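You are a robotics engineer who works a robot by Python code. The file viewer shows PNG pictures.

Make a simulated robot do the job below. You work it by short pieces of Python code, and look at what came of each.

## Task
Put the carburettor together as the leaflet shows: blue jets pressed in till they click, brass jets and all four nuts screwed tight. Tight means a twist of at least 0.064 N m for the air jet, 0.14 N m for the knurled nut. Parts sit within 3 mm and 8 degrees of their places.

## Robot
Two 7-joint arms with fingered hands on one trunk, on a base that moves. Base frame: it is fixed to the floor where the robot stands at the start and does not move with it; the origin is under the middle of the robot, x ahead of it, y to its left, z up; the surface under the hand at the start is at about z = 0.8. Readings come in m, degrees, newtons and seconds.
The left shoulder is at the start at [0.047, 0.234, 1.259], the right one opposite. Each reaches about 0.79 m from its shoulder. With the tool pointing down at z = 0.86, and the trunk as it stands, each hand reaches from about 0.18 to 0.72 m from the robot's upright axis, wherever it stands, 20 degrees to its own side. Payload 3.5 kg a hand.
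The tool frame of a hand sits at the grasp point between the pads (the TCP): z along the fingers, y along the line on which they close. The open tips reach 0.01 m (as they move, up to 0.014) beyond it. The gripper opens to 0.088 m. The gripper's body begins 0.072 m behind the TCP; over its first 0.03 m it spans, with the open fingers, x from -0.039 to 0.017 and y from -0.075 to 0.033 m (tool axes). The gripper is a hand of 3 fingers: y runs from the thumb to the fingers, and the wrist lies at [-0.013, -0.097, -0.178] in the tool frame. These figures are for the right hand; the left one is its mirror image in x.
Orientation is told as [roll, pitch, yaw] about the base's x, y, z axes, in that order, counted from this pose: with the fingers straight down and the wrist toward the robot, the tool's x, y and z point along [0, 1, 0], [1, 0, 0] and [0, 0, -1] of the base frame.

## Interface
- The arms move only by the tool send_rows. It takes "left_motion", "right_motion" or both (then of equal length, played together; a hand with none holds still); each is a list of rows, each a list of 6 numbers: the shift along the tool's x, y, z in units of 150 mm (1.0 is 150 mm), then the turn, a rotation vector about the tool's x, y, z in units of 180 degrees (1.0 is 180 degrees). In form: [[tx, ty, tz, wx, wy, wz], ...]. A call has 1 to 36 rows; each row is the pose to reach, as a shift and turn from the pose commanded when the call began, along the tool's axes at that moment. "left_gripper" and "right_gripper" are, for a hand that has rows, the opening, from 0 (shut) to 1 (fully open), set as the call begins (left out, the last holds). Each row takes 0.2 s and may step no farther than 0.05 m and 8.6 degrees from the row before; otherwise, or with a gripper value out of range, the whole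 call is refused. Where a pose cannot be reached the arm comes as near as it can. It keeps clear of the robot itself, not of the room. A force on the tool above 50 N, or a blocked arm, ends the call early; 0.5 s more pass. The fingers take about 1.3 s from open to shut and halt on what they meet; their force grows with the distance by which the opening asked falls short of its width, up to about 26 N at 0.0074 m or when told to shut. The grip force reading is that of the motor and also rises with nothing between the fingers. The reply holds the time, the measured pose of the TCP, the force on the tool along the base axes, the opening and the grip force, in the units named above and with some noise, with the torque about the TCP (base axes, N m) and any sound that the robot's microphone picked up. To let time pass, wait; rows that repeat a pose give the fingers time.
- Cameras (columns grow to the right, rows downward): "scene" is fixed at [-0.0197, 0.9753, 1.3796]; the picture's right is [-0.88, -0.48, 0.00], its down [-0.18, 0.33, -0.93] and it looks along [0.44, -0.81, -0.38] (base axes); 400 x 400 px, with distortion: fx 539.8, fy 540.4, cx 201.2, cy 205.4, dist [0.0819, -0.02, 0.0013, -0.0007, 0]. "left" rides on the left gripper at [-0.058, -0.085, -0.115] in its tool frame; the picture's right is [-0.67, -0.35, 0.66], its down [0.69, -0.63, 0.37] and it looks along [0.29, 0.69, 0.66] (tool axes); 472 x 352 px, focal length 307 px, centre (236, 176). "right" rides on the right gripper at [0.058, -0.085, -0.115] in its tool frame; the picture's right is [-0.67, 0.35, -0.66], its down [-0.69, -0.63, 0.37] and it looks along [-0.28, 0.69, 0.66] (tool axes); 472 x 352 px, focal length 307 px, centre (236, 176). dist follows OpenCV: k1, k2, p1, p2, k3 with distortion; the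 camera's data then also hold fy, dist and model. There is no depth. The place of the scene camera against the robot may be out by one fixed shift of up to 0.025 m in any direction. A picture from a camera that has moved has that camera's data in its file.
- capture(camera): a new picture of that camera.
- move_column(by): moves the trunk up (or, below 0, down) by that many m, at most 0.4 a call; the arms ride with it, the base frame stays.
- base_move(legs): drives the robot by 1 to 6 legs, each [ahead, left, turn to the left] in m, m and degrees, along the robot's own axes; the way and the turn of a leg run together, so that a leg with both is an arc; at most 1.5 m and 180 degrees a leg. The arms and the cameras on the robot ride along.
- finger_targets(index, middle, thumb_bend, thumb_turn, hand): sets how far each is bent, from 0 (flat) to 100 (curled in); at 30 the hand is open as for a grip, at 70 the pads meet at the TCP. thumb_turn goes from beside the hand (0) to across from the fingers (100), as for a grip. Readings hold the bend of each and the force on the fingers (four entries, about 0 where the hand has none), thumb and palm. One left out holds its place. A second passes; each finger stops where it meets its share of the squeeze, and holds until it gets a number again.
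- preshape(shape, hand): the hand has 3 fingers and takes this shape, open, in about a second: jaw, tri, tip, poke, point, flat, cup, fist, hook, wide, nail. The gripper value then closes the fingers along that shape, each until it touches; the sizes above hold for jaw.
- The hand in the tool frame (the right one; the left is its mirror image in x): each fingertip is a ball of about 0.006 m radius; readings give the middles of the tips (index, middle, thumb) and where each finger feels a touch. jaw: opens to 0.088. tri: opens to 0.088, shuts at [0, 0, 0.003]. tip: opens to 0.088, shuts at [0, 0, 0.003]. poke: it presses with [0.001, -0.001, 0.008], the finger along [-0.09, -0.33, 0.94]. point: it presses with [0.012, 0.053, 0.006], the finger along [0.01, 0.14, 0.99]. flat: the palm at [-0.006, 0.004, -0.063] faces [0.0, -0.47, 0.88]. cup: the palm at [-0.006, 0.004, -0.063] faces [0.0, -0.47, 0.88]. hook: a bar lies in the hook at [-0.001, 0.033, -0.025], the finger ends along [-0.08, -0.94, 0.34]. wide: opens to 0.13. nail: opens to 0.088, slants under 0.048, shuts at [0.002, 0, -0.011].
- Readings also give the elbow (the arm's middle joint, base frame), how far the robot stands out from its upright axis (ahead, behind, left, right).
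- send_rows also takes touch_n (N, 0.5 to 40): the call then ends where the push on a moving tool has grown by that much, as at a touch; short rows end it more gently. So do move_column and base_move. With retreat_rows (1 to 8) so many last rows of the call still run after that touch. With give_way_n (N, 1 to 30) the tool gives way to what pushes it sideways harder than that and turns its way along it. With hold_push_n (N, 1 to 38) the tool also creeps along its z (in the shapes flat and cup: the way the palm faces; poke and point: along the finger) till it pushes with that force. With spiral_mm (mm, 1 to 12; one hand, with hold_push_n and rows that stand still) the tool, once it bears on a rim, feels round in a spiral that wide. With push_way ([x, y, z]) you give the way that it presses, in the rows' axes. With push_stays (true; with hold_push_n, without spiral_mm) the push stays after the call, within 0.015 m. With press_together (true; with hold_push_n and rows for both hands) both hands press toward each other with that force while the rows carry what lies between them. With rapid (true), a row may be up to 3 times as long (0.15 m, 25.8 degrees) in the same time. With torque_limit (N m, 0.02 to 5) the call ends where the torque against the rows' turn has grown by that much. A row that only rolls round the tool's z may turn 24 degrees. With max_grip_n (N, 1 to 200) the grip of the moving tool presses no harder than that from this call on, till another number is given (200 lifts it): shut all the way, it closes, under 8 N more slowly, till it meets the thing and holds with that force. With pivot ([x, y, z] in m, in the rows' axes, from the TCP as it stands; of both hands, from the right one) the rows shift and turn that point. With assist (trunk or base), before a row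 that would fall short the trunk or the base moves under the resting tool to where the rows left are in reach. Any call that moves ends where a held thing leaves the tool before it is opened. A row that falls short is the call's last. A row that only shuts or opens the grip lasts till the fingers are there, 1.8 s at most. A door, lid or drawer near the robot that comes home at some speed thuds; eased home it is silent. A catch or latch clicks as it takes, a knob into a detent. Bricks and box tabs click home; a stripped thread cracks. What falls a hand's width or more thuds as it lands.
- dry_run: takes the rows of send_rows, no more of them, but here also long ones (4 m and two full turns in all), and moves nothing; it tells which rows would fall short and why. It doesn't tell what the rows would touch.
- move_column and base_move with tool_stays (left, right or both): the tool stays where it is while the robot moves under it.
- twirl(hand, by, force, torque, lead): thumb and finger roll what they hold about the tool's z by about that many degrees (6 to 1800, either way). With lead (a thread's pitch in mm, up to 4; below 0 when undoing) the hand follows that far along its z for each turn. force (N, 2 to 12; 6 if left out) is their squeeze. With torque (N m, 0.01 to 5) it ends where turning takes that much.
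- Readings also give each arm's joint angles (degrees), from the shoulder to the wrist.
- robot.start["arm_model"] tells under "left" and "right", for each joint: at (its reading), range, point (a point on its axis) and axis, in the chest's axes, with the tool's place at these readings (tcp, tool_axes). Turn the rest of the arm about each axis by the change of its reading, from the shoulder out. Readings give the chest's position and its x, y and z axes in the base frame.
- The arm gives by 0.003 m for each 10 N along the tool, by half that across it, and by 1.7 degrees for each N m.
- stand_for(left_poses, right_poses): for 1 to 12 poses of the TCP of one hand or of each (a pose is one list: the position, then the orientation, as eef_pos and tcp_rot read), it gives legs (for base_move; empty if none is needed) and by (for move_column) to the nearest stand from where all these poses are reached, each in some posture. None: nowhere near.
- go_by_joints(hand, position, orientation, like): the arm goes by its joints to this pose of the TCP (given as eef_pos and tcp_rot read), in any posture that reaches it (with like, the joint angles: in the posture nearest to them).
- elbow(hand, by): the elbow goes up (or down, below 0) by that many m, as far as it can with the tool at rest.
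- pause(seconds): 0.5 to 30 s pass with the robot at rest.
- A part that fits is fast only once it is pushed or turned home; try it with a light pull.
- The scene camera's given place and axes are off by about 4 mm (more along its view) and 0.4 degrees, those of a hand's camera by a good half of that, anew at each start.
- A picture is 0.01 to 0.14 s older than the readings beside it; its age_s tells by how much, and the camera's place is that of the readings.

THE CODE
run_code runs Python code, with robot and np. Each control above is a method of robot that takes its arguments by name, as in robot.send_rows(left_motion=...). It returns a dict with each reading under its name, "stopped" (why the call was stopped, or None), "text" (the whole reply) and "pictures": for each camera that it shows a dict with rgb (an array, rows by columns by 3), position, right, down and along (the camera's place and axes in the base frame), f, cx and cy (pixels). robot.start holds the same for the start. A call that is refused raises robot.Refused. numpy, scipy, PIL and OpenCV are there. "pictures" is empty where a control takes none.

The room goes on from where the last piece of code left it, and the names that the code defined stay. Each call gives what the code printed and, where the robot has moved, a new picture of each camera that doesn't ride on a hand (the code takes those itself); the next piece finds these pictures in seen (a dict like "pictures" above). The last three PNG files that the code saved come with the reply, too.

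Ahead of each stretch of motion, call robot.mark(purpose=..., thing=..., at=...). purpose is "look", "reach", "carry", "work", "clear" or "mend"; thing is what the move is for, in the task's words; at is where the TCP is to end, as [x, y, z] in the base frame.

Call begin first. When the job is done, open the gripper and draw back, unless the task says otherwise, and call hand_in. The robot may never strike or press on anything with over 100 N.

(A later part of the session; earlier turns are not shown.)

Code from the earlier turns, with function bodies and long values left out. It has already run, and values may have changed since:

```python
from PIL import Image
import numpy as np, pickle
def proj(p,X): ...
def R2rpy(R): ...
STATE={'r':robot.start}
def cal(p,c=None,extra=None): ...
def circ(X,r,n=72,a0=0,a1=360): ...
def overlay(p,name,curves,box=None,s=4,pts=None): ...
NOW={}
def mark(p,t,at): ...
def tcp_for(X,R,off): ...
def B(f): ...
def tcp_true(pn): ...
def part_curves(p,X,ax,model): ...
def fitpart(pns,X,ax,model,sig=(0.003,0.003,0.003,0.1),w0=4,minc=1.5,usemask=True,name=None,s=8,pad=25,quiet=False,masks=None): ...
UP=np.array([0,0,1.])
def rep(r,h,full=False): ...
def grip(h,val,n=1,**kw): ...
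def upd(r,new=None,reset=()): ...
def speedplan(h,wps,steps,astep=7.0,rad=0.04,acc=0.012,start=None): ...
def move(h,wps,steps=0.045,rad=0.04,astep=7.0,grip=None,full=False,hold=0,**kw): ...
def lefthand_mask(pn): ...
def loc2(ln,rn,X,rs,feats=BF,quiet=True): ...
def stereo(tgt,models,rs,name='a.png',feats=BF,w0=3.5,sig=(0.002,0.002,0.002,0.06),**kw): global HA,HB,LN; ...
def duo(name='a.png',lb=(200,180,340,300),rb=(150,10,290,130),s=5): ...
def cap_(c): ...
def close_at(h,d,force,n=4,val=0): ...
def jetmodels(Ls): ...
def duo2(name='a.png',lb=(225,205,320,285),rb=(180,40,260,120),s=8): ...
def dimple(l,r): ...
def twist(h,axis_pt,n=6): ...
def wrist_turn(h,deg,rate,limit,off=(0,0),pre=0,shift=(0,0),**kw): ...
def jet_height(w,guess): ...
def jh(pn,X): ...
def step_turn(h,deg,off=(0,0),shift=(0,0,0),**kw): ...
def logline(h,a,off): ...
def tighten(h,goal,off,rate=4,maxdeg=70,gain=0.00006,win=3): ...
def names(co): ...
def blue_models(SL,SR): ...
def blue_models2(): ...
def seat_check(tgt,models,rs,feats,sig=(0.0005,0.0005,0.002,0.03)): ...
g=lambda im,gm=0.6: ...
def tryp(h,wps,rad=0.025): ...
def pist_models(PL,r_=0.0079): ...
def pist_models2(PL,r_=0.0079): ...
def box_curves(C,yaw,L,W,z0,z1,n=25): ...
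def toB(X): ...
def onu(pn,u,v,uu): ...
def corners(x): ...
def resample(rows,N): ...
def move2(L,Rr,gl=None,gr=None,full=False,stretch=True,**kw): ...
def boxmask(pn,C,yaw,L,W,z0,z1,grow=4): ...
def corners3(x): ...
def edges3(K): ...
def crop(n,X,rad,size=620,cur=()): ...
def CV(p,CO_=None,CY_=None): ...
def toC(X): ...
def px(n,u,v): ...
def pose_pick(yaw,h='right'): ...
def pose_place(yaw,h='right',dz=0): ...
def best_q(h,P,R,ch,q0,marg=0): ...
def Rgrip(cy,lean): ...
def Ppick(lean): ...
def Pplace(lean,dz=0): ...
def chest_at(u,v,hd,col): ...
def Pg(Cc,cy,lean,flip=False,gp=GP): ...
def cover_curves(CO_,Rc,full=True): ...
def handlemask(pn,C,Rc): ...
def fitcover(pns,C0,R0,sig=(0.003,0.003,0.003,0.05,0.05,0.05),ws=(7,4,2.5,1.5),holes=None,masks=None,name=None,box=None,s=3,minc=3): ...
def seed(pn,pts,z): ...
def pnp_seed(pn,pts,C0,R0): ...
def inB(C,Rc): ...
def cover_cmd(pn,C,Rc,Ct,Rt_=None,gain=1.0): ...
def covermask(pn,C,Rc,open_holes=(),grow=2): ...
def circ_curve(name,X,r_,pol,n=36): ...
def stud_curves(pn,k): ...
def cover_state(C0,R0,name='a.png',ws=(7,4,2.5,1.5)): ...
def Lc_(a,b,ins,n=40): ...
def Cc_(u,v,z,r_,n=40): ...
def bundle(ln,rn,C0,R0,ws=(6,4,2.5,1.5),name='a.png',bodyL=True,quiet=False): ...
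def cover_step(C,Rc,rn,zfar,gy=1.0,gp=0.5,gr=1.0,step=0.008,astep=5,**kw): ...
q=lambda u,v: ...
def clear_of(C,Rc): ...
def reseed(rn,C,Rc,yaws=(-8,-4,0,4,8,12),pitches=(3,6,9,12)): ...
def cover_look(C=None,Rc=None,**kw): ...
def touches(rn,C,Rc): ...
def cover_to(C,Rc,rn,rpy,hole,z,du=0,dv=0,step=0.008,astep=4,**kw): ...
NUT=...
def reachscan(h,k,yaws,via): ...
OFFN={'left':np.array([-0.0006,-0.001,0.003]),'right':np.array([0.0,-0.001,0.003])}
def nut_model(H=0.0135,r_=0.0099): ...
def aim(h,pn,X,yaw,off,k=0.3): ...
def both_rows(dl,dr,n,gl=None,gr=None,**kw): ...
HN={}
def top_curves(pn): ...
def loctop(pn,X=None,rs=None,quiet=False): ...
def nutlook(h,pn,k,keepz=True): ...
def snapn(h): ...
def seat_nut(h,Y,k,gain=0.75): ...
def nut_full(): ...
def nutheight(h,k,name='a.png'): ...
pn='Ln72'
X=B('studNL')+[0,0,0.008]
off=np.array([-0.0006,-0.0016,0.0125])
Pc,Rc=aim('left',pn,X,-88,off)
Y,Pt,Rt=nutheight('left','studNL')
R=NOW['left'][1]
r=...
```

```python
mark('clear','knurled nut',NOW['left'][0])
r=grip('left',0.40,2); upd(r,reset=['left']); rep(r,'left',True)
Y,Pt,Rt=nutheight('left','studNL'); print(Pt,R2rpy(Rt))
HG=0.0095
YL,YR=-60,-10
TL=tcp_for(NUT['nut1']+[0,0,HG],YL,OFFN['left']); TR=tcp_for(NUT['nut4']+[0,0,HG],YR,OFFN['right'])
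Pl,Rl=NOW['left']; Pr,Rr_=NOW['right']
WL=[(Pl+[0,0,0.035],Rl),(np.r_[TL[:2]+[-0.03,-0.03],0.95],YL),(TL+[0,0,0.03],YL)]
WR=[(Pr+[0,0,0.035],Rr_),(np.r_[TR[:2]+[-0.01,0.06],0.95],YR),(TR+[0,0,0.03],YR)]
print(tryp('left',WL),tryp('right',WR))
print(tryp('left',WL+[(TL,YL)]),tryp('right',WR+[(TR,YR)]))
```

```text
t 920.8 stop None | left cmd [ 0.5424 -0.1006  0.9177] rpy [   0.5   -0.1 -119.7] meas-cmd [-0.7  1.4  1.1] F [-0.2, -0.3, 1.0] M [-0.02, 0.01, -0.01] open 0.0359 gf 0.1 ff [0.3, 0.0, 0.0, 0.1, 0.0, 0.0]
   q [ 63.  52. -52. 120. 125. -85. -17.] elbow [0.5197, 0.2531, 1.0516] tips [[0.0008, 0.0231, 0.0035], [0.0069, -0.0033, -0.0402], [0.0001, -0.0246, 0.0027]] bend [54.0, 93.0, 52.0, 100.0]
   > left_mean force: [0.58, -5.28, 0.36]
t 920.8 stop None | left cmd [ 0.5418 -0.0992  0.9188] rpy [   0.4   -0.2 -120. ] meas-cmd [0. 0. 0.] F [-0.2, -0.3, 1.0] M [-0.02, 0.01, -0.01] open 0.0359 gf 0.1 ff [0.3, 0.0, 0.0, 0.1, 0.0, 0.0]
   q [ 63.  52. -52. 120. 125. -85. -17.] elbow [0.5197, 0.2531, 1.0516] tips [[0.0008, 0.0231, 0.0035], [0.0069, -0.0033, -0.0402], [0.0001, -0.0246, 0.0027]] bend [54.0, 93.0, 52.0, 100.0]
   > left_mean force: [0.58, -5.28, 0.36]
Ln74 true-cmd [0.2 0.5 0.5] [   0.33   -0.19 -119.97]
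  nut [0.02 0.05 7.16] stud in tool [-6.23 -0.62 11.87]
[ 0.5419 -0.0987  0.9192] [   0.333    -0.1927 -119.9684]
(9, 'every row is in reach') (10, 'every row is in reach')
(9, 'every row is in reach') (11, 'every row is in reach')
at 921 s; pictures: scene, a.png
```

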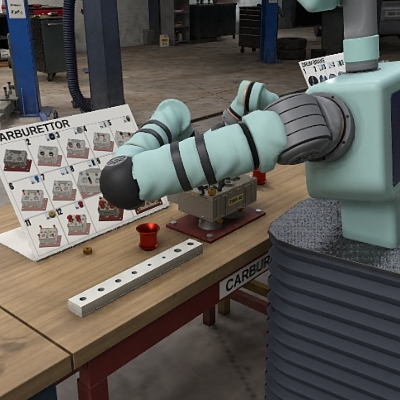

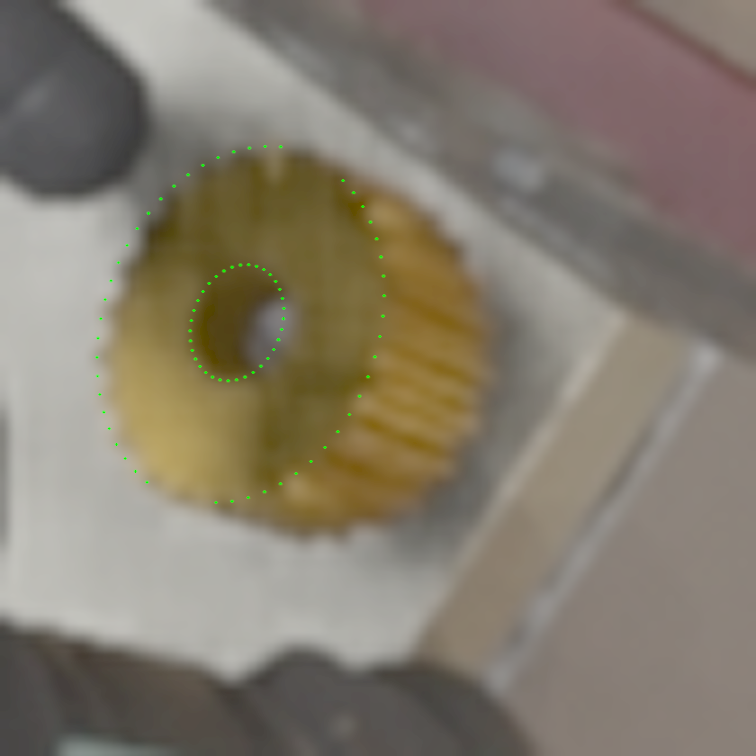

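```python
mark('reach','knurled nuts',TL)
r=move2((WL,[0.02,0.045,0.025],7.4,0.025),(WR,[0.02,0.045,0.025],7.4,0.025),gl=0.38,gr=0.38,full=True)
pl=snapn('left'); pr=snapn('right')
ims=[]
for h,pn,k in (('left',pl,'nut1'),('right',pr,'nut4')):
    X,ax=fitpart([pn],NUT[k],UP,nut_model(),sig=(.003,.003,.0007,.001),w0=6)
    print(k,X,np.round((X-NUT[k])*1e3,1)); NUT[k+'f']=X
    p=cal(pn)
    ims.append(g(overlay(pn,None,[c[0] for c in part_curves(p,X,ax,nut_model())],s=2),0.7))
Image.fromarray(ims[0]).save('a.png'); Image.fromarray(ims[1]).save('b.png')
```

```text
!! off command by [-0.0023  0.003   0.0017]
   !! off command by [-0.0031  0.0015 -0.0031]
t 924.9 stop None | left cmd [0.7436 0.1203 0.8418] rpy [  0.   0. -60.] meas-cmd [-2.3  3.   1.7] F [-0.3, -0.8, 0.0] M [0.01, -0.02, 0.0] open 0.0323 gf 0.1 ff [0.0, 0.0, 0.0, 0.0, 0.1, 0.1]
   q [ 45.  68. -41.  89. 113. -62. -21.] elbow [0.4418, 0.3343, 1.0586] tips [[0.0001, 0.0223, 0.0026], [0.0069, -0.0033, -0.0402], [-0.0008, -0.0235, 0.0027]] bend [55.0, 93.0, 56.0, 100.0]
t 924.9 stop None | right cmd [ 0.6734 -0.7031  0.8418] rpy [  0.   0. -10.] meas-cmd [-3.1  1.5 -3.1] F [-0.6, -0.1, 0.4] M [0.03, 0.0, 0.0] open 0.0345 gf 0.1 ff [0.1, 0.0, 0.1, 0.1, 0.0, 0.1]
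   q [ 23.  60.   0.  80.  76. -72.  24.] elbow [0.2892, -0.6352, 0.9942] tips [[-0.0005, 0.0231, 0.0032], [-0.0082, -0.0022, -0.0397], [-0.0002, -0.0224, 0.0018]] bend [54.0, 93.0, 55.0, 100.0]
part [0.7423 0.1214 0.7996] tilt [-0.  0.] sd [0.38 0.2  0.61] [0.06 0.06] [(5, 0.3), (21, -0.04), (36, -0.19)]
nut1 [0.7423 0.1214 0.7996] [-0.3  0.5  0.3]
part [ 0.673  -0.6998  0.7993] tilt [0. 0.] sd [0.29 0.28 0.53] [0.06 0.06] [(23, 0.3), (23, 0.24), (36, -0.17)]
nut4 [ 0.673  -0.6998  0.7993] [ 0.6  3.1 -0. ]
at 925 s; pictures: scene, a.png, b.png
```

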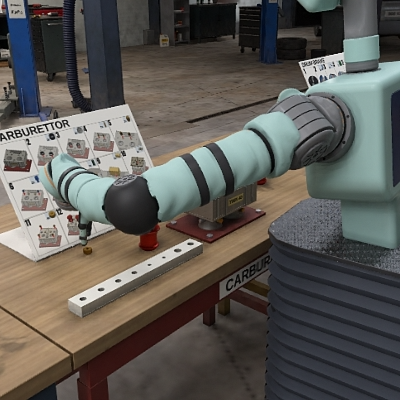

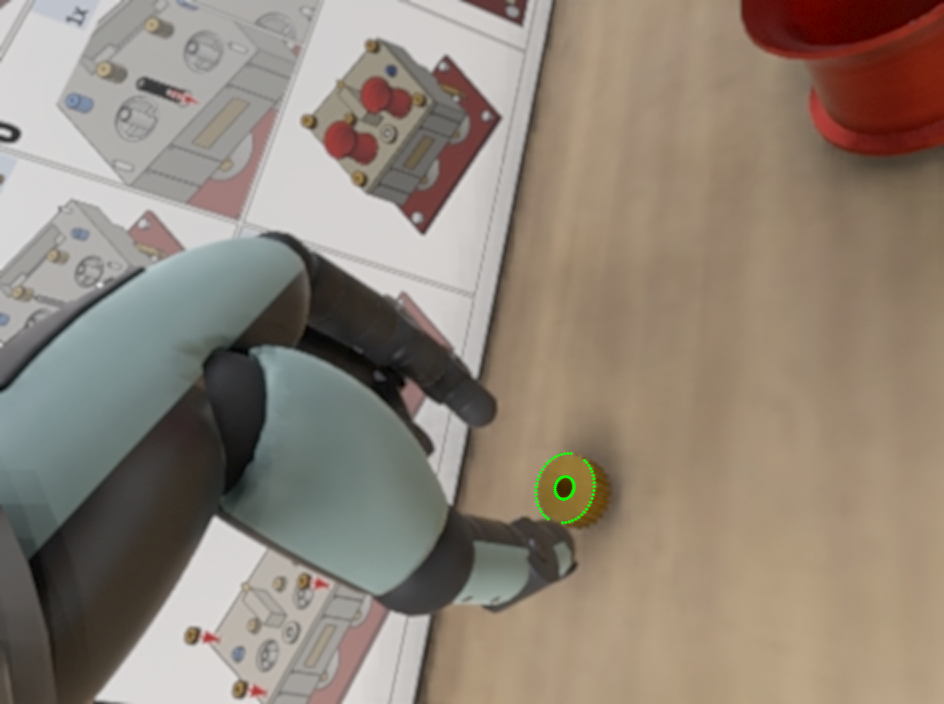

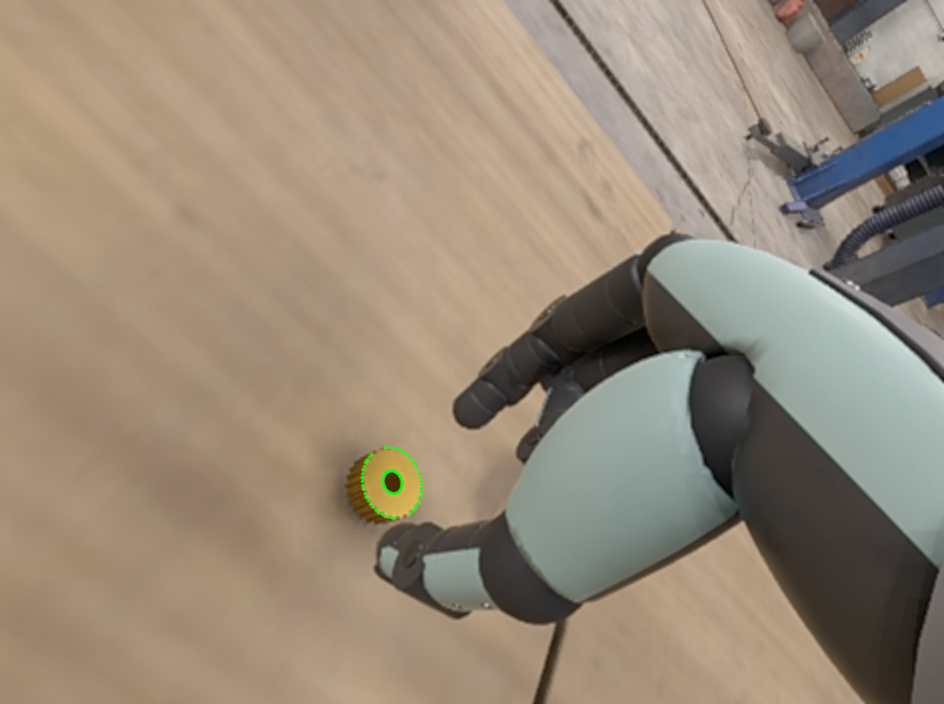

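```python
upd(STATE['r'],reset=['left','right'])
AL=aim('left',pl,NUT['nut1f']*[1,1,0]+[0,0,0.7993+HG],YL,OFFN['left']); AR=aim('right',pr,NUT['nut4f']*[1,1,0]+[0,0,0.7993+HG],YR,OFFN['right'])
print(AL[0],AR[0],NOW['left'][0],NOW['right'][0])
mark('reach','knurled nuts',AL[0])
r=move2(([(AL[0]+[0,0,0.018],AL[1]),(AL[0]+[0,0,0.001],AL[1])],[0.008,0.006],7.4,0.004),([(AR[0]+[0,0,0.018],AR[1]),(AR[0]+[0,0,0.001],AR[1])],[0.008,0.006],7.4,0.004))
pl=snapn('left'); pr=snapn('right'); ims=[]; D={}
for h,pn,k in (('left',pl,'nut1'),('right',pr,'nut4')):
    X,ax=fitpart([pn],NUT[k+'f'],UP,nut_model(),sig=(.002,.002,.001,.001),w0=5)
    Pt,Rt=tcp_true(pn); D[h]=Rt.T@(X+[0,0,HG]-Pt)-OFFN[h]
    print(k,X,'in tool',np.round(Rt.T@(X-Pt)*1e3,2),'d',np.round(D[h]*1e3,2))
    p=cal(pn); uv=proj(p,X)[0]
    ims.append(g(overlay(pn,None,[c[0] for c in part_curves(p,X,ax,nut_model())],box=np.r_[np.round(uv)-60,np.round(uv)+60],s=5),0.7))
Image.fromarray(np.hstack(ims)).save('a.png')
```

```text
[0.7434 0.1211 0.8115] [ 0.674  -0.7005  0.8119] [0.7413 0.1233 0.8435] [ 0.6702 -0.7015  0.8387]
t 926.4 stop None | left cmd [0.7431 0.121  0.8125] rpy [  0.   -0.  -60.1] meas-cmd [-0.9 -0.4  0.1] F [0.4, 0.2, -0.1] M [0.01, -0.03, -0.02] open 0.0323 gf 0.0 ff [0.1, 0.0, 0.0, 0.0, 0.0, 0.0]
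t 926.4 stop None | right cmd [ 0.6742 -0.7009  0.8131] rpy [ -0.    0.1 -10. ] meas-cmd [ 1.  -1.6  0.6] F [-0.3, -0.1, 0.2] M [0.0, 0.02, -0.02] open 0.0345 gf 0.0 ff [0.0, 0.1, 0.1, 0.0, 0.0, 0.1]
part [0.7416 0.1219 0.7999] tilt [-0. -0.] sd [0.49 0.22 0.61] [0.06 0.06] [(15, -0.0), (22, 0.09), (36, -0.24)]
nut1 [0.7416 0.1219 0.7999] in tool [ 0.11 -1.42 13.31] d [ 0.75 -0.42  0.81]
part [ 0.675  -0.7017  0.8003] tilt [-0. -0.] sd [0.35 0.36 0.56] [0.06 0.06] [(19, 0.4), (22, 0.06), (36, -0.25)]
nut4 [ 0.675  -0.7017  0.8003] in tool [ 0.22 -1.41 13.12] d [ 0.25 -0.44  0.62]
at 926 s; pictures: scene, a.png
```

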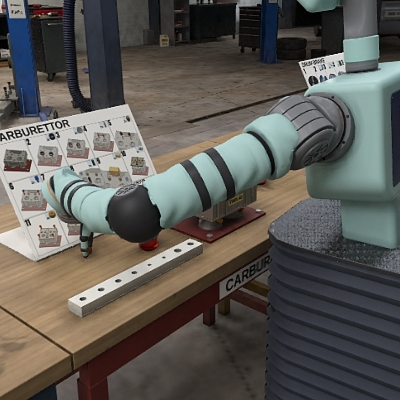

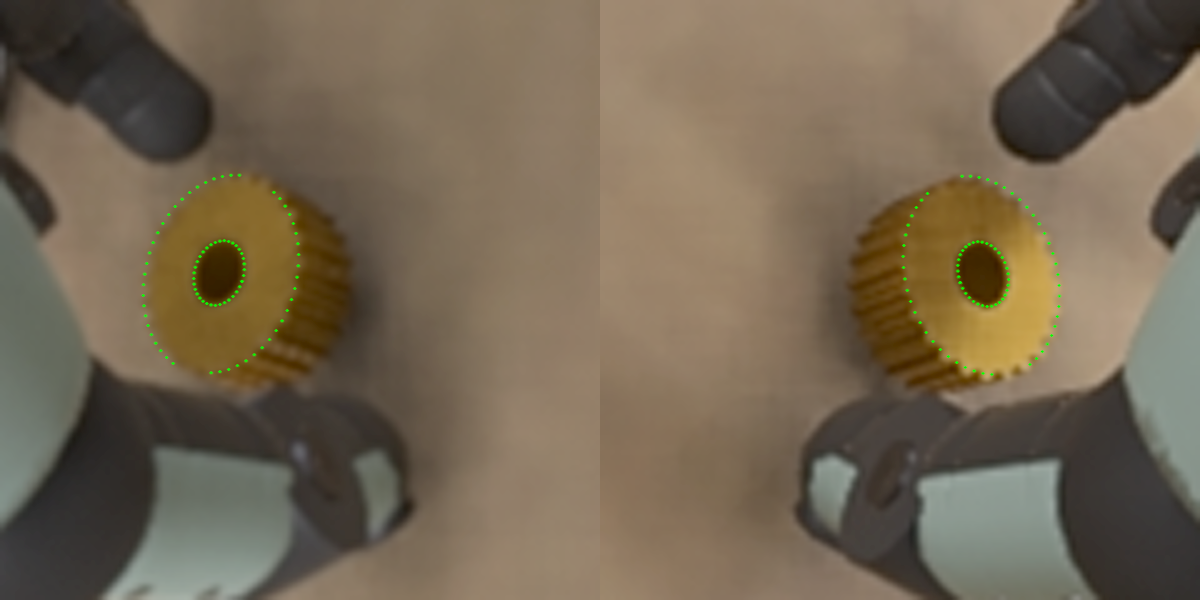

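```python
r=both_rows(0.7*D['left'],0.7*D['right'],5,0,0,max_grip_n=7)
pl=snapn('left'); pr=snapn('right'); ims=[]
for h,pn,k in (('left',pl,'nut1'),('right',pr,'nut4')):
    Pt,Rt=tcp_true(pn)
    X,ax=fitpart([pn],Pt+Rt@np.array([-0.0003,-0.0016,0.0125]),UP,nut_model(),sig=(.002,.002,.0007,.01),w0=5)
    HN[h]=Rt.T@(X-Pt); print(k,X,'in tool',np.round(HN[h]*1e3,2))
    p=cal(pn); uv=proj(p,X)[0]
    ims.append(g(overlay(pn,None,[c[0] for c in part_curves(p,X,ax,nut_model())],box=np.r_[np.round(uv)-60,np.round(uv)+60],s=5),0.7))
Image.fromarray(np.hstack(ims)).save('a.png')
YL2,YR2=-30,128
SL=tcp_for(B('studFL')+[0,0,0.027],YL2,HN['left']); SR=tcp_for(B('studNR')+[0,0,0.027],YR2,HN['right'])
Pl,Rl=NOW['left']; Pr,Rr_=NOW['right']
WL=[(Pl+[0,0,0.06],Rl),(np.r_[Pl[:2]+[-0.02,-0.06],0.958],-50),(np.r_[SL[:2],0.958],YL2),(SL,YL2)]
WR=[(Pr+[0,0,0.07],Rr_),(np.r_[Pr[:2]+[-0.03,0.10],0.958],25),(np.r_[SR[:2]+[0.02,-0.13],0.958],85),(np.r_[SR[:2],0.958],YR2),(SR,YR2)]
print(SL,SR)
print(tryp('left',WL+[(SL+[0,0,-0.018],YL2),(SL+[0,0,-0.018],YL2-60)]),tryp('right',WR+[(SR+[0,0,-0.018],YR2),(SR+[0,0,-0.018],YR2-50)]))
```

```text
t 928.6 stop None | left cmd [0.7434 0.1215 0.812 ] rpy [  0.   -0.  -60.1] meas-cmd [-0.1 -0.4 -1.2] F [0.1, -1.1, 0.7] M [-0.01, 0.0, 0.01] open 0.0166 gf 7.4 ff [5.3, 0.0, 0.0, 0.1, 5.3, 0.0]
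   q [ 43.  65. -41.  86. 111. -60. -24.] elbow [0.4444, 0.3275, 1.0366] tips [[-0.0012, 0.0131, 0.003], [0.0069, -0.0019, -0.0481], [0.0005, -0.0148, 0.0022]] bend [63.0, 100.0, 63.0, 100.0]
   > left_mean force: [0.21, 0.12, 0.19]
   > left_touch: [[0.0002, 0.0106, 0.0022], -, [-0.0011, -0.0089, 0.0018]]
t 928.6 stop None | right cmd [ 0.674  -0.7007  0.8127] rpy [ -0.    0.1 -10. ] meas-cmd [ 1.8 -1.4  1.4] F [-0.1, -0.8, 0.8] M [0.01, -0.02, 0.02] open 0.0153 gf 3.1 ff [3.1, 0.0, 0.1, 0.0, 2.8, 0.0]
   q [ 24.  57.  -1.  76.  74. -69.  20.] elbow [0.292, -0.6286, 0.9826] tips [[-0.0002, 0.0132, 0.0032], [-0.0081, -0.0036, -0.0466], [0.0, -0.0138, 0.002]] bend [62.0, 98.0, 63.0, 100.0]
   > right_mean force: [-0.22, -0.02, -0.02]
   > right_touch: [[-0.0015, 0.0103, 0.0021], -, [-0.0012, -0.0102, 0.0017]]
part [0.7429 0.1201 0.7985] tilt [-0.02  0.01] sd [0.52 0.26 0.58] [0.55 0.5 ] [(1, 0.4), (15, 0.12), (27, -0.08)]
nut1 [0.7429 0.1201 0.7985] in tool [-0.63  0.56 12.29]
part [ 0.6751 -0.7022  0.8013] tilt [-0.04 -0.06] sd [0.41 0.42 0.59] [0.49 0.54] [(8, 0.36), (9, 0.35), (36, -0.17)]
nut4 [ 0.6751 -0.7022  0.8013] in tool [-0.67 -1.72 12.35]
[ 0.6599 -0.1205  0.9386] [ 0.5029 -0.2468  0.9387]
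(13, 'every row is in reach') (17, 'every row is in reach')
at 929 s; pictures: scene, a.png
```

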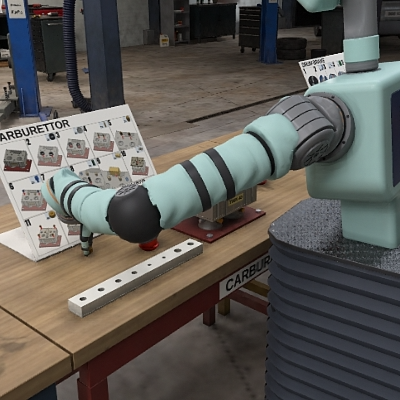

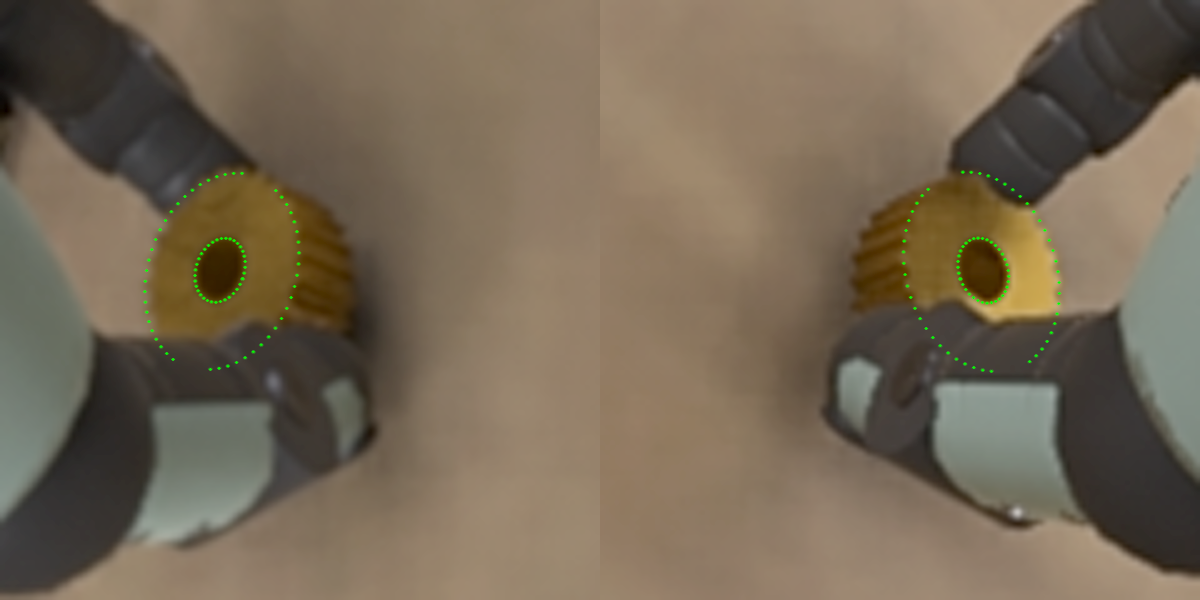

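```python
HN['left']=np.array([-0.0008,-0.001,0.0123])
SL=tcp_for(B('studFL')+[0,0,0.027],YL2,HN['left'])
WL=[(Pl+[0,0,0.06],Rl),(np.r_[Pl[:2]+[-0.02,-0.06],0.958],-50),(np.r_[SL[:2],0.958],YL2),(SL,YL2)]
mark('carry','knurled nuts',SL)
r=move2((WL,[0.025,0.04,0.04,0.012],7.4,0.02),(WR,[0.025,0.04,0.04,0.04,0.012],7.4,0.02),full=True)
upd(r,reset=['left','right'])
YLn,axl,iml=nutlook('left',snapn('left'),'studFL'); YRn,axr,imr=nutlook('right',snapn('right'),'studNR')
Image.fromarray(np.hstack([iml,imr])).save('a.png')
```

```text
t 934.3 stop None | left cmd [ 0.6618 -0.1218  0.9384] rpy [  0.  -0. -30.] meas-cmd [ 1.2 -1.9 -0.7] F [0.7, -0.2, -1.2] M [-0.04, -0.01, 0.04] open 0.0162 gf 7.5 ff [5.2, 0.1, 0.0, 0.1, 5.2, 0.0]
   q [ 75.  50. -62. 120.  77. -92.  88.] elbow [0.5467, 0.2206, 1.0918] tips [[-0.0012, 0.0131, 0.003], [0.0072, -0.0024, -0.0502], [-0.0006, -0.0144, 0.0013]] bend [63.0, 100.0, 63.0, 100.0]
   > left_touch: [[-0.0006, 0.0093, 0.0022], -, [-0.0026, -0.0084, 0.0018]]
t 934.3 stop None | right cmd [ 0.5023 -0.2471  0.9398] rpy [  0.   0. 128.] meas-cmd [-0.8 -0.4  1.5] F [0.3, 0.2, -1.2] M [-0.04, 0.02, 0.01] open 0.0153 gf 3.5 ff [2.7, 0.0, 0.0, 0.0, 2.4, 0.0]
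   q [  56.   43.  -37.  120.  142. -116.  -14.] elbow [0.443, -0.5465, 1.0051] tips [[-0.0002, 0.0132, 0.0032], [-0.0069, -0.0026, -0.0467], [0.0009, -0.0141, 0.0016]] bend [63.0, 98.0, 63.0, 100.0]
   > right_touch: [[-0.0003, 0.009, 0.0035], -, [-0.0008, -0.0096, 0.0016]]
Ln81 true-cmd [-0.7  0.8 -0.1] [  0.07  -0.01 -29.91]
left nut bottom - stud axis [ 2.15 -3.09 25.94] in tool [-1.36  0.64 12.31]
Rn82 true-cmd [ 1.2  0.7 -0.5] [  0.05   0.11 128.03]
right nut bottom - stud axis [ 0.71  0.45 29.  ] in tool [-1.7  -1.91 12.5 ]
at 934 s; pictures: scene, a.png
```

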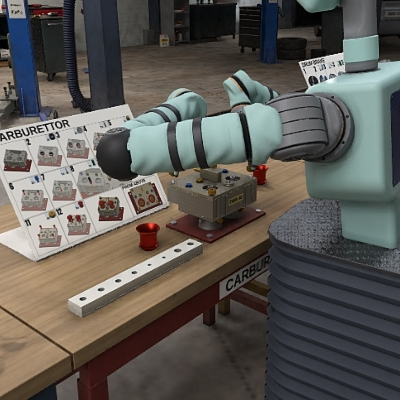

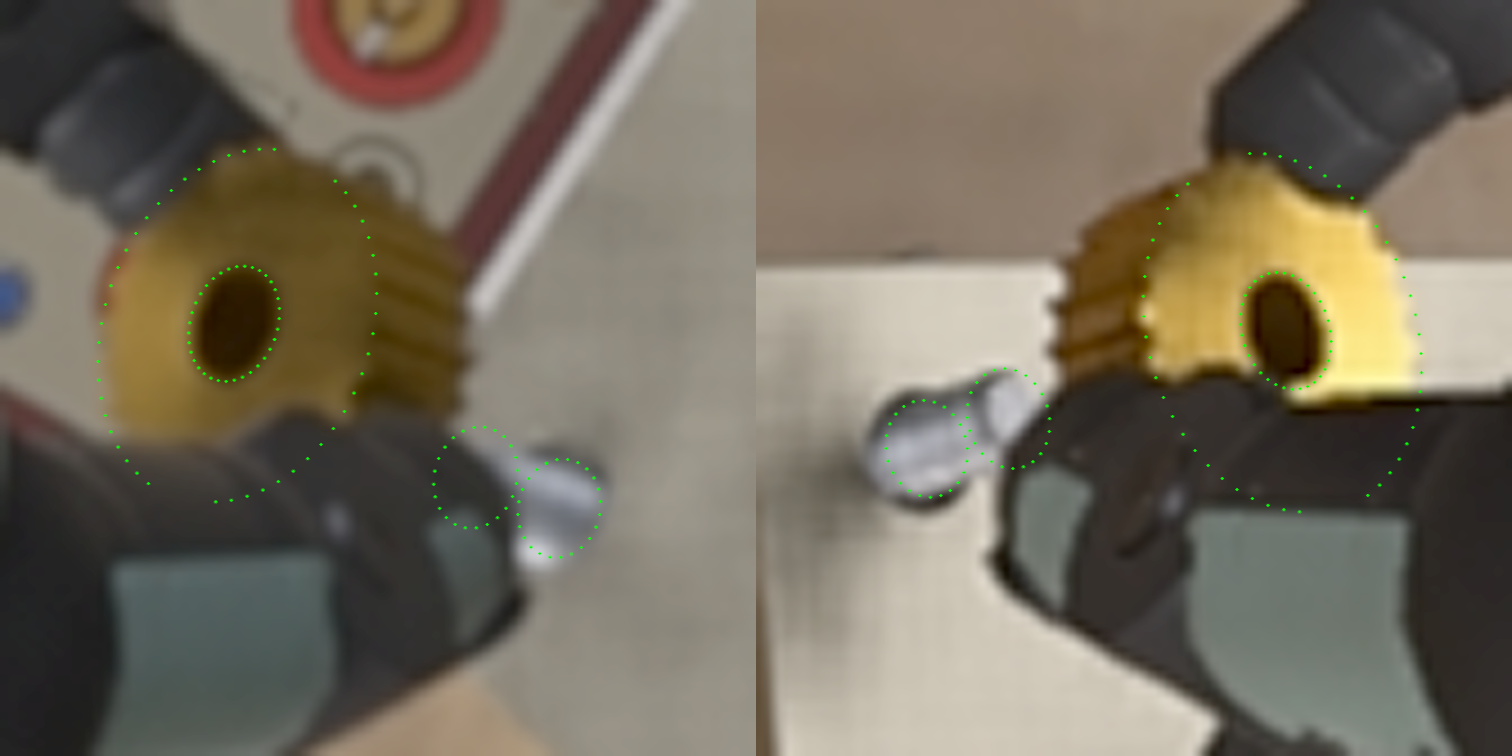

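```python
def corr(h,Y,k,z,gain=0.85):
    P,R=NOW[h]; d=Y-B(k); return P-gain*d*[1,1,0]+[0,0,z-d[2]],R
CL=corr('left',YLn,'studFL',0.020,0.9); CR=corr('right',YRn,'studNR',0.020,0.7)
mark('carry','knurled nuts',CL[0])
r=move2(([(CL[0]+[0,0,0.002],CL[1]),CL],0.003,7.4,0.001),([CR],0.003,7.4,0.001),gr=0,max_grip_n=7)
YLn,axl,iml=nutlook('left',snapn('left'),'studFL'); YRn,axr,imr=nutlook('right',snapn('right'),'studNR')
Image.fromarray(np.hstack([iml,imr])).save('a.png')
```

```text
t 935.3 stop None | left cmd [ 0.6613 -0.1208  0.9316] rpy [  0.1  -0.1 -29.9] meas-cmd [ 0.4  0.6 -0.8] F [0.0, -0.7, -0.2] M [0.01, -0.02, 0.01] open 0.0165 gf 7.2 ff [5.2, 0.0, 0.1, 0.1, 5.2, 0.0]
   > left_touch: [[0.0003, 0.0099, 0.0033], -, [-0.0009, -0.0095, 0.0018]]
t 935.3 stop None | right cmd [ 0.5011 -0.2478  0.9319] rpy [  0.    0.1 128. ] meas-cmd [ 0.5 -0.  -1.7] F [1.3, -0.1, -0.1] M [-0.01, 0.02, 0.0] open 0.0153 gf 3.1 ff [2.6, 0.0, 0.0, 0.0, 2.5, 0.1]
   > right_touch: [[-0.0008, 0.0087, 0.0032], -, [-0.0011, -0.0085, 0.0032]]
Ln83 true-cmd [0.1 1.1 0.1] [  0.04  -0.17 -29.88]
left nut bottom - stud axis [ 1.4   0.66 19.99] in tool [-0.79  0.63 12.32]
Rn84 true-cmd [ 1.7 -0.2 -1.1] [  0.09   0.06 128.1 ]
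right nut bottom - stud axis [ 0.95 -0.66 19.  ] in tool [-1.84 -1.84 12.5 ]
at 935 s; pictures: scene, a.png
```

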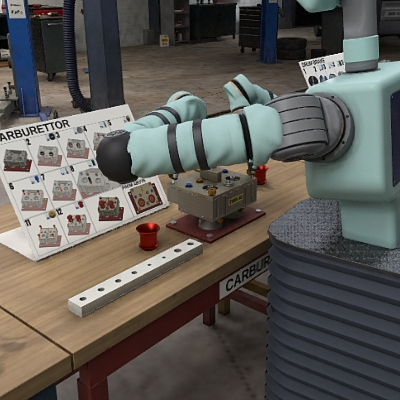

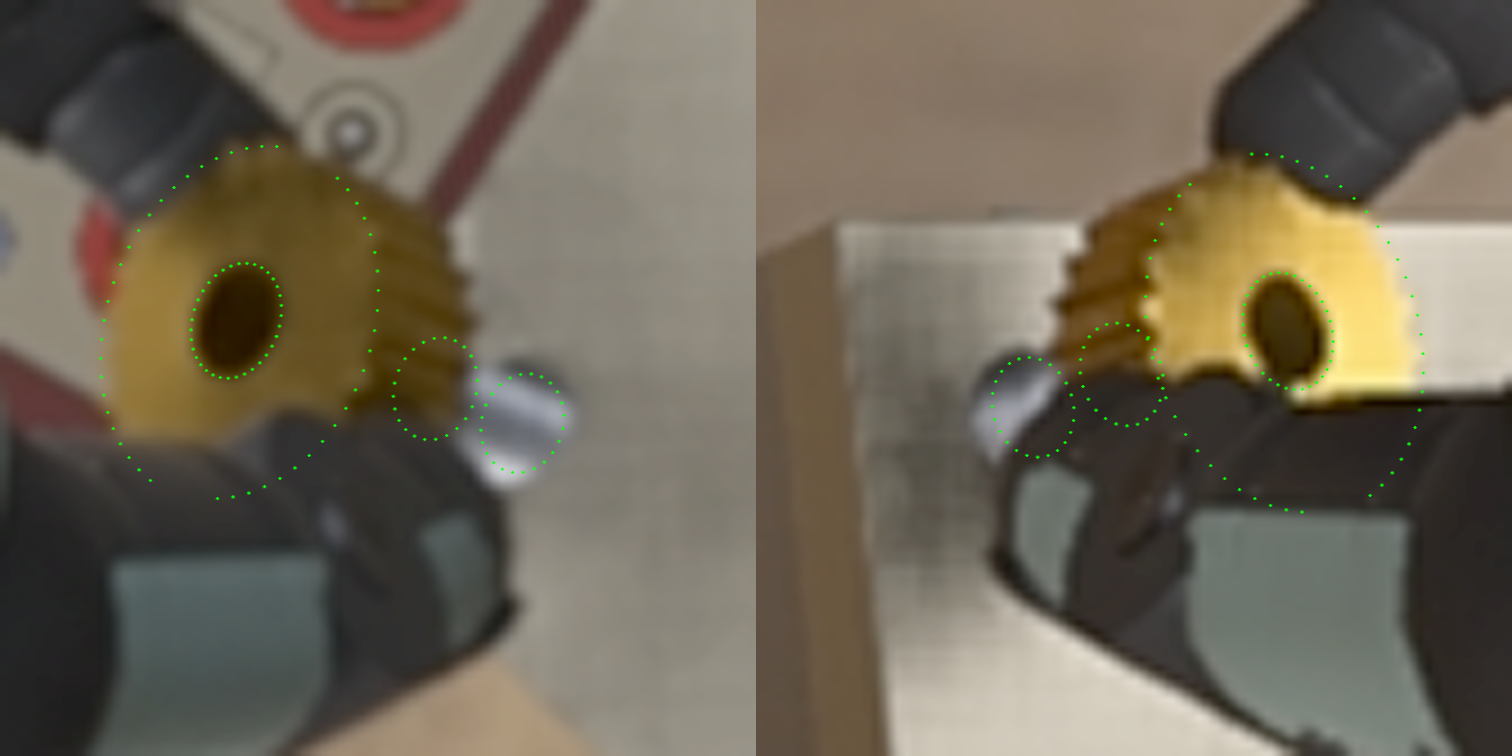

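```python
mark('carry','knurled nut',NOW['left'][0]+[0,0,-0.008])
YLn,axl,iml=seat_nut('left',YLn,'studFL')
def seat_nut2(h,Y,k,gain=0.75,tn=3.0,dz=0.011):
    P,R=NOW[h]; d=-gain*(Y-B(k))*[1,1,0]
    r=move(h,[(P+d+[0,0,-0.0005],R),(P+d+[0,0,-dz],R)],[0.0015,0.002],rad=0.0005,touch_n=tn)
    return nutlook(h,snapn(h),k)
mark('carry','knurled nut',NOW['right'][0]+[0,0,-0.008])
YRn,axr,imr=seat_nut2('right',YRn,'studNR',tn=2.2,dz=0.009)
Image.fromarray(np.hstack([iml,imr])).save('a.png')
```

```text
t 937.5 stop stopped in row 7 (left hand): the force on the tool changed by as much as was asked; the commanded pose now lies on the row's line, as far along as the tool got | left cmd [ 0.6599 -0.1205  0.9226] rpy [  0.1  -0.1 -29.9] meas-cmd [0. 0. 0.] F [0.2, 0.0, 0.2] M [-0.03, 0.01, -0.04] open 0.0164 gf 7.0 ff [6.3, 0.0, 0.1, 0.0, 5.3, 0.0]
   > left_touch: [[0.0006, 0.0089, 0.0034], -, [-0.0007, -0.009, 0.0019]]
   > stopped in row 7 (left hand): the force on the tool changed by as much as was asked; the commanded pose now lies on the row's line, as far along as the tool got
Ln85 true-cmd [-0.3  0.9  0.4] [  0.03  -0.05 -29.92]
left nut bottom - stud axis [ 0.41  0.73 11.45] in tool [-0.38  1.18 12.24]
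t 938.9 stop stopped in row 4 (right hand): the force on the tool changed by as much as was asked; the commanded pose now lies on the row's line, as far along as the tool got | right cmd [ 0.5014 -0.2498  0.9269] rpy [  0.1   0.  128. ] meas-cmd [0. 0. 0.] F [-0.6, -1.2, -0.7] M [0.01, -0.03, 0.0] open 0.013 gf 3.7 ff [3.4, 0.0, 0.1, 0.0, 3.5, 0.1]
   > right_touch: [[-0.0004, 0.0096, 0.0027], -, [-0.0001, -0.0094, 0.0034]]
   > stopped in row 4 (right hand): the force on the tool changed by as much as was asked; the commanded pose now lies on the row's line, as far along as the tool got
Rn86 true-cmd [ 0.4  1.1 -0.5] [  0.03   0.14 128.  ]
right nut bottom - stud axis [ 0.   -2.38 14.7 ] in tool [-1.23 -2.71 12.43]
at 939 s; pictures: scene, a.png
```

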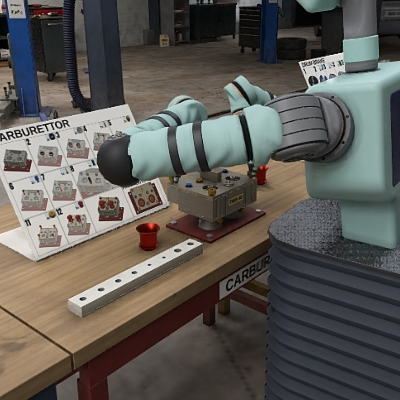

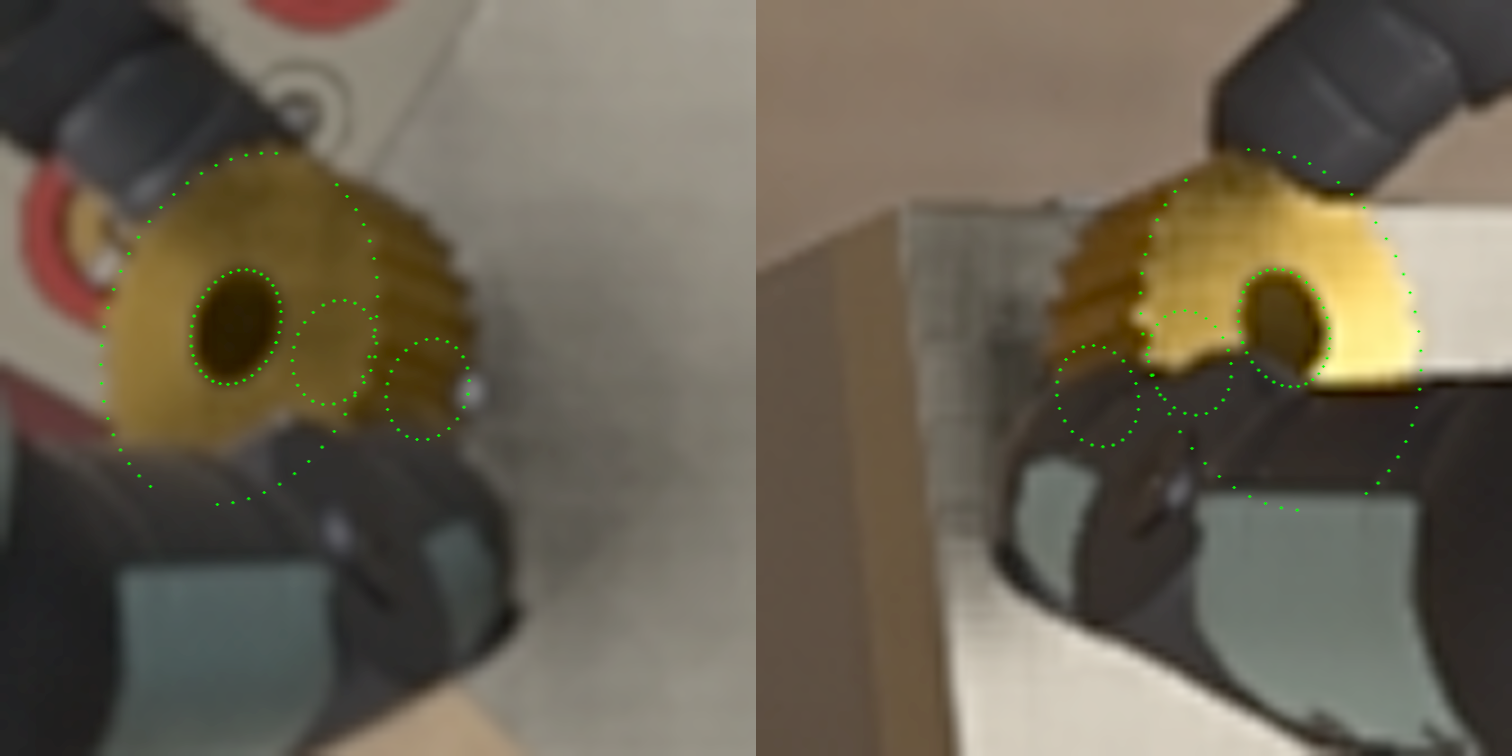

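```python
for i in range(3):
    YRn,axr,imr=nutlook('right',snapn('right'),'studNR',keepz=(i<2)); print(np.round(axr,3))
r=robot.pause(seconds=0.5); print(r['right_mean force'] if 'right_mean force' in r else r['text'], r['right_fingertips'])
Image.fromarray(imr).save('a.png')
p=snapn('right'); Image.fromarray(g(overlay(p,None,[circ(B('studNR')+[0,0,0.008],0.003,24)],s=2),0.7)).save('b.png')
```

```text
Rn87 true-cmd [ 0.4  1.1 -0.5] [  0.03   0.14 128.  ]
right nut bottom - stud axis [-0.   -2.39 14.71] in tool [-1.23 -2.71 12.43]
[0.001 0.001 1.   ]
Rn88 true-cmd [ 0.4  1.1 -0.5] [  0.02   0.14 128.  ]
right nut bottom - stud axis [ 0.   -2.39 14.71] in tool [-1.23 -2.71 12.43]
[0.001 0.001 1.   ]
Rn89 true-cmd [ 0.4  1.1 -0.5] [  0.03   0.14 128.  ]
right nut bottom - stud axis [-0.09 -0.92 13.15] in tool [-2.06 -1.5  13.98]
[0.    0.001 1.   ]
[-0.67, -1.12, -0.37] [[-0.0003, 0.0127, 0.0027], [-0.0069, -0.0026, -0.0467], [0.0005, -0.014, 0.0028]]
at 939 s; pictures: scene, a.png, b.png
```

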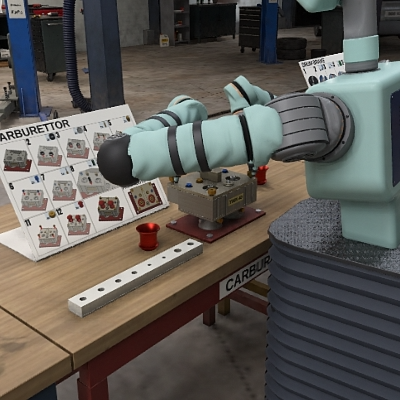

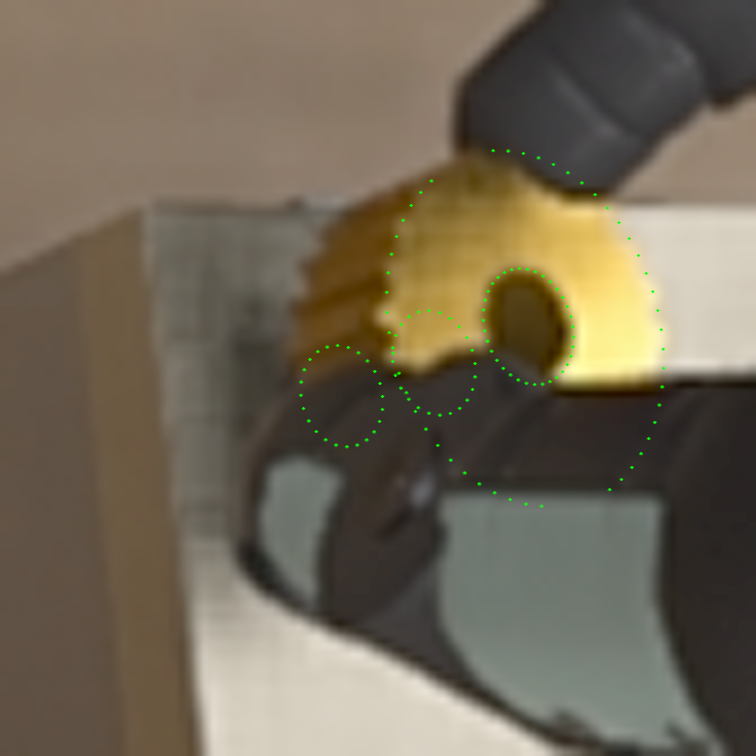

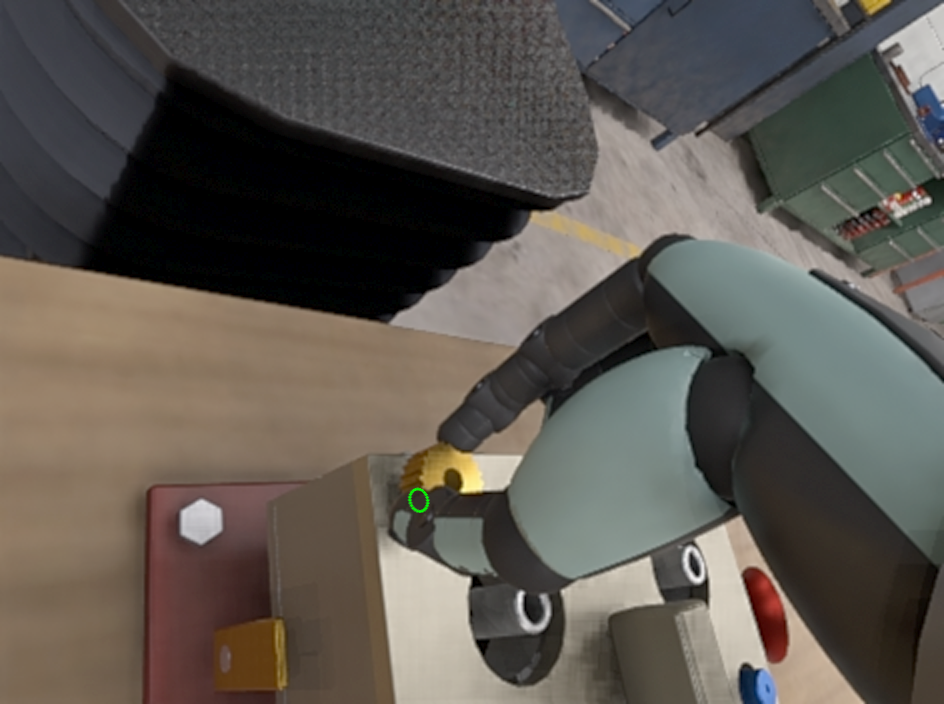

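```python
HN['right']=np.array([-0.002,-0.0015,0.014])
P,R=NOW['right']; mark('work','knurled nut',P+[0,0,-0.003])
r=move('right',[(P+[0.0003,0.0008,-0.003],R)],0.0012,touch_n=3.5,full=True)
YRn,axr,imr=nutlook('right',snapn('right'),'studNR',keepz=False)
Image.fromarray(imr).save('b.png')
mark('work','knurled nut',NOW['left'][0]+[0,0,-0.003])
r=upd(robot.twirl(hand='left',by=1100,force=7,torque=0.05,lead=1.0),reset=['left']); rep(r,'left',True)
Y,Pt,Rt=nutheight('left','studFL'); print(Pt)
```

```text
t 940.7 stop stopped in row 3 (right hand): the force on the tool changed by as much as was asked; the commanded pose now lies on the row's line, as far along as the tool got | right cmd [ 0.5017 -0.2492  0.9256] rpy [  0.1   0.  128. ] meas-cmd [0. 0. 0.] F [-3.5, -3.5, 1.3] M [-0.01, 0.02, -0.01] open 0.0145 gf 7.7 ff [7.5, 0.0, 0.0, 0.0, 7.3, 0.0]
   q [  54.   42.  -38.  120.  140. -116.  -15.] elbow [0.4367, -0.5467, 0.9944] tips [[0.0005, 0.0123, 0.0026], [-0.0075, -0.0026, -0.0487], [0.0005, -0.014, 0.0028]] bend [65.0, 100.0, 64.0, 100.0]
   > right_touch: [[-0.0006, 0.0091, 0.0027], -, [-0.0002, -0.0096, 0.0028]]
   > stopped in row 3 (right hand): the force on the tool changed by as much as was asked; the commanded pose now lies on the row's line, as far along as the tool got
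Rn91 true-cmd [ 0.4  0.8 -0. ] [  0.1    0.07 128.02]
right nut bottom - stud axis [-0.1  -0.07 12.24] in tool [-2.19 -0.86 13.97]
t 1000.0 stop None | left cmd [ 0.6599 -0.1211  0.9192] rpy [  0.1   0.  -29.9] meas-cmd [0. 0. 0.] F [0.0, 0.4, 0.1] M [0.02, -0.01, 0.06] open 0.0268 gf 0.1 ff [0.1, 0.0, 0.0, 0.0, 0.0, 0.0]
   q [ 73.  49. -62. 120.  74. -90.  88.] elbow [0.5435, 0.2231, 1.0831] tips [[-0.003, 0.0176, 0.0031], [0.0067, -0.0026, -0.0444], [0.0024, -0.018, 0.0025]] bend [59.0, 96.0, 60.0, 100.0]
   > fingers rolled: 1091.0
   > strokes: 30
Ln92 true-cmd [-0.2  1.   0.8] [  0.25  -0.03 -29.8 ]
  nut [-0.04  0.75  7.96] stud in tool [-0.86  1.   12.6 ]
[ 0.6596 -0.1201  0.9199]
at 1000 s; pictures: scene, b.png, a.png
```

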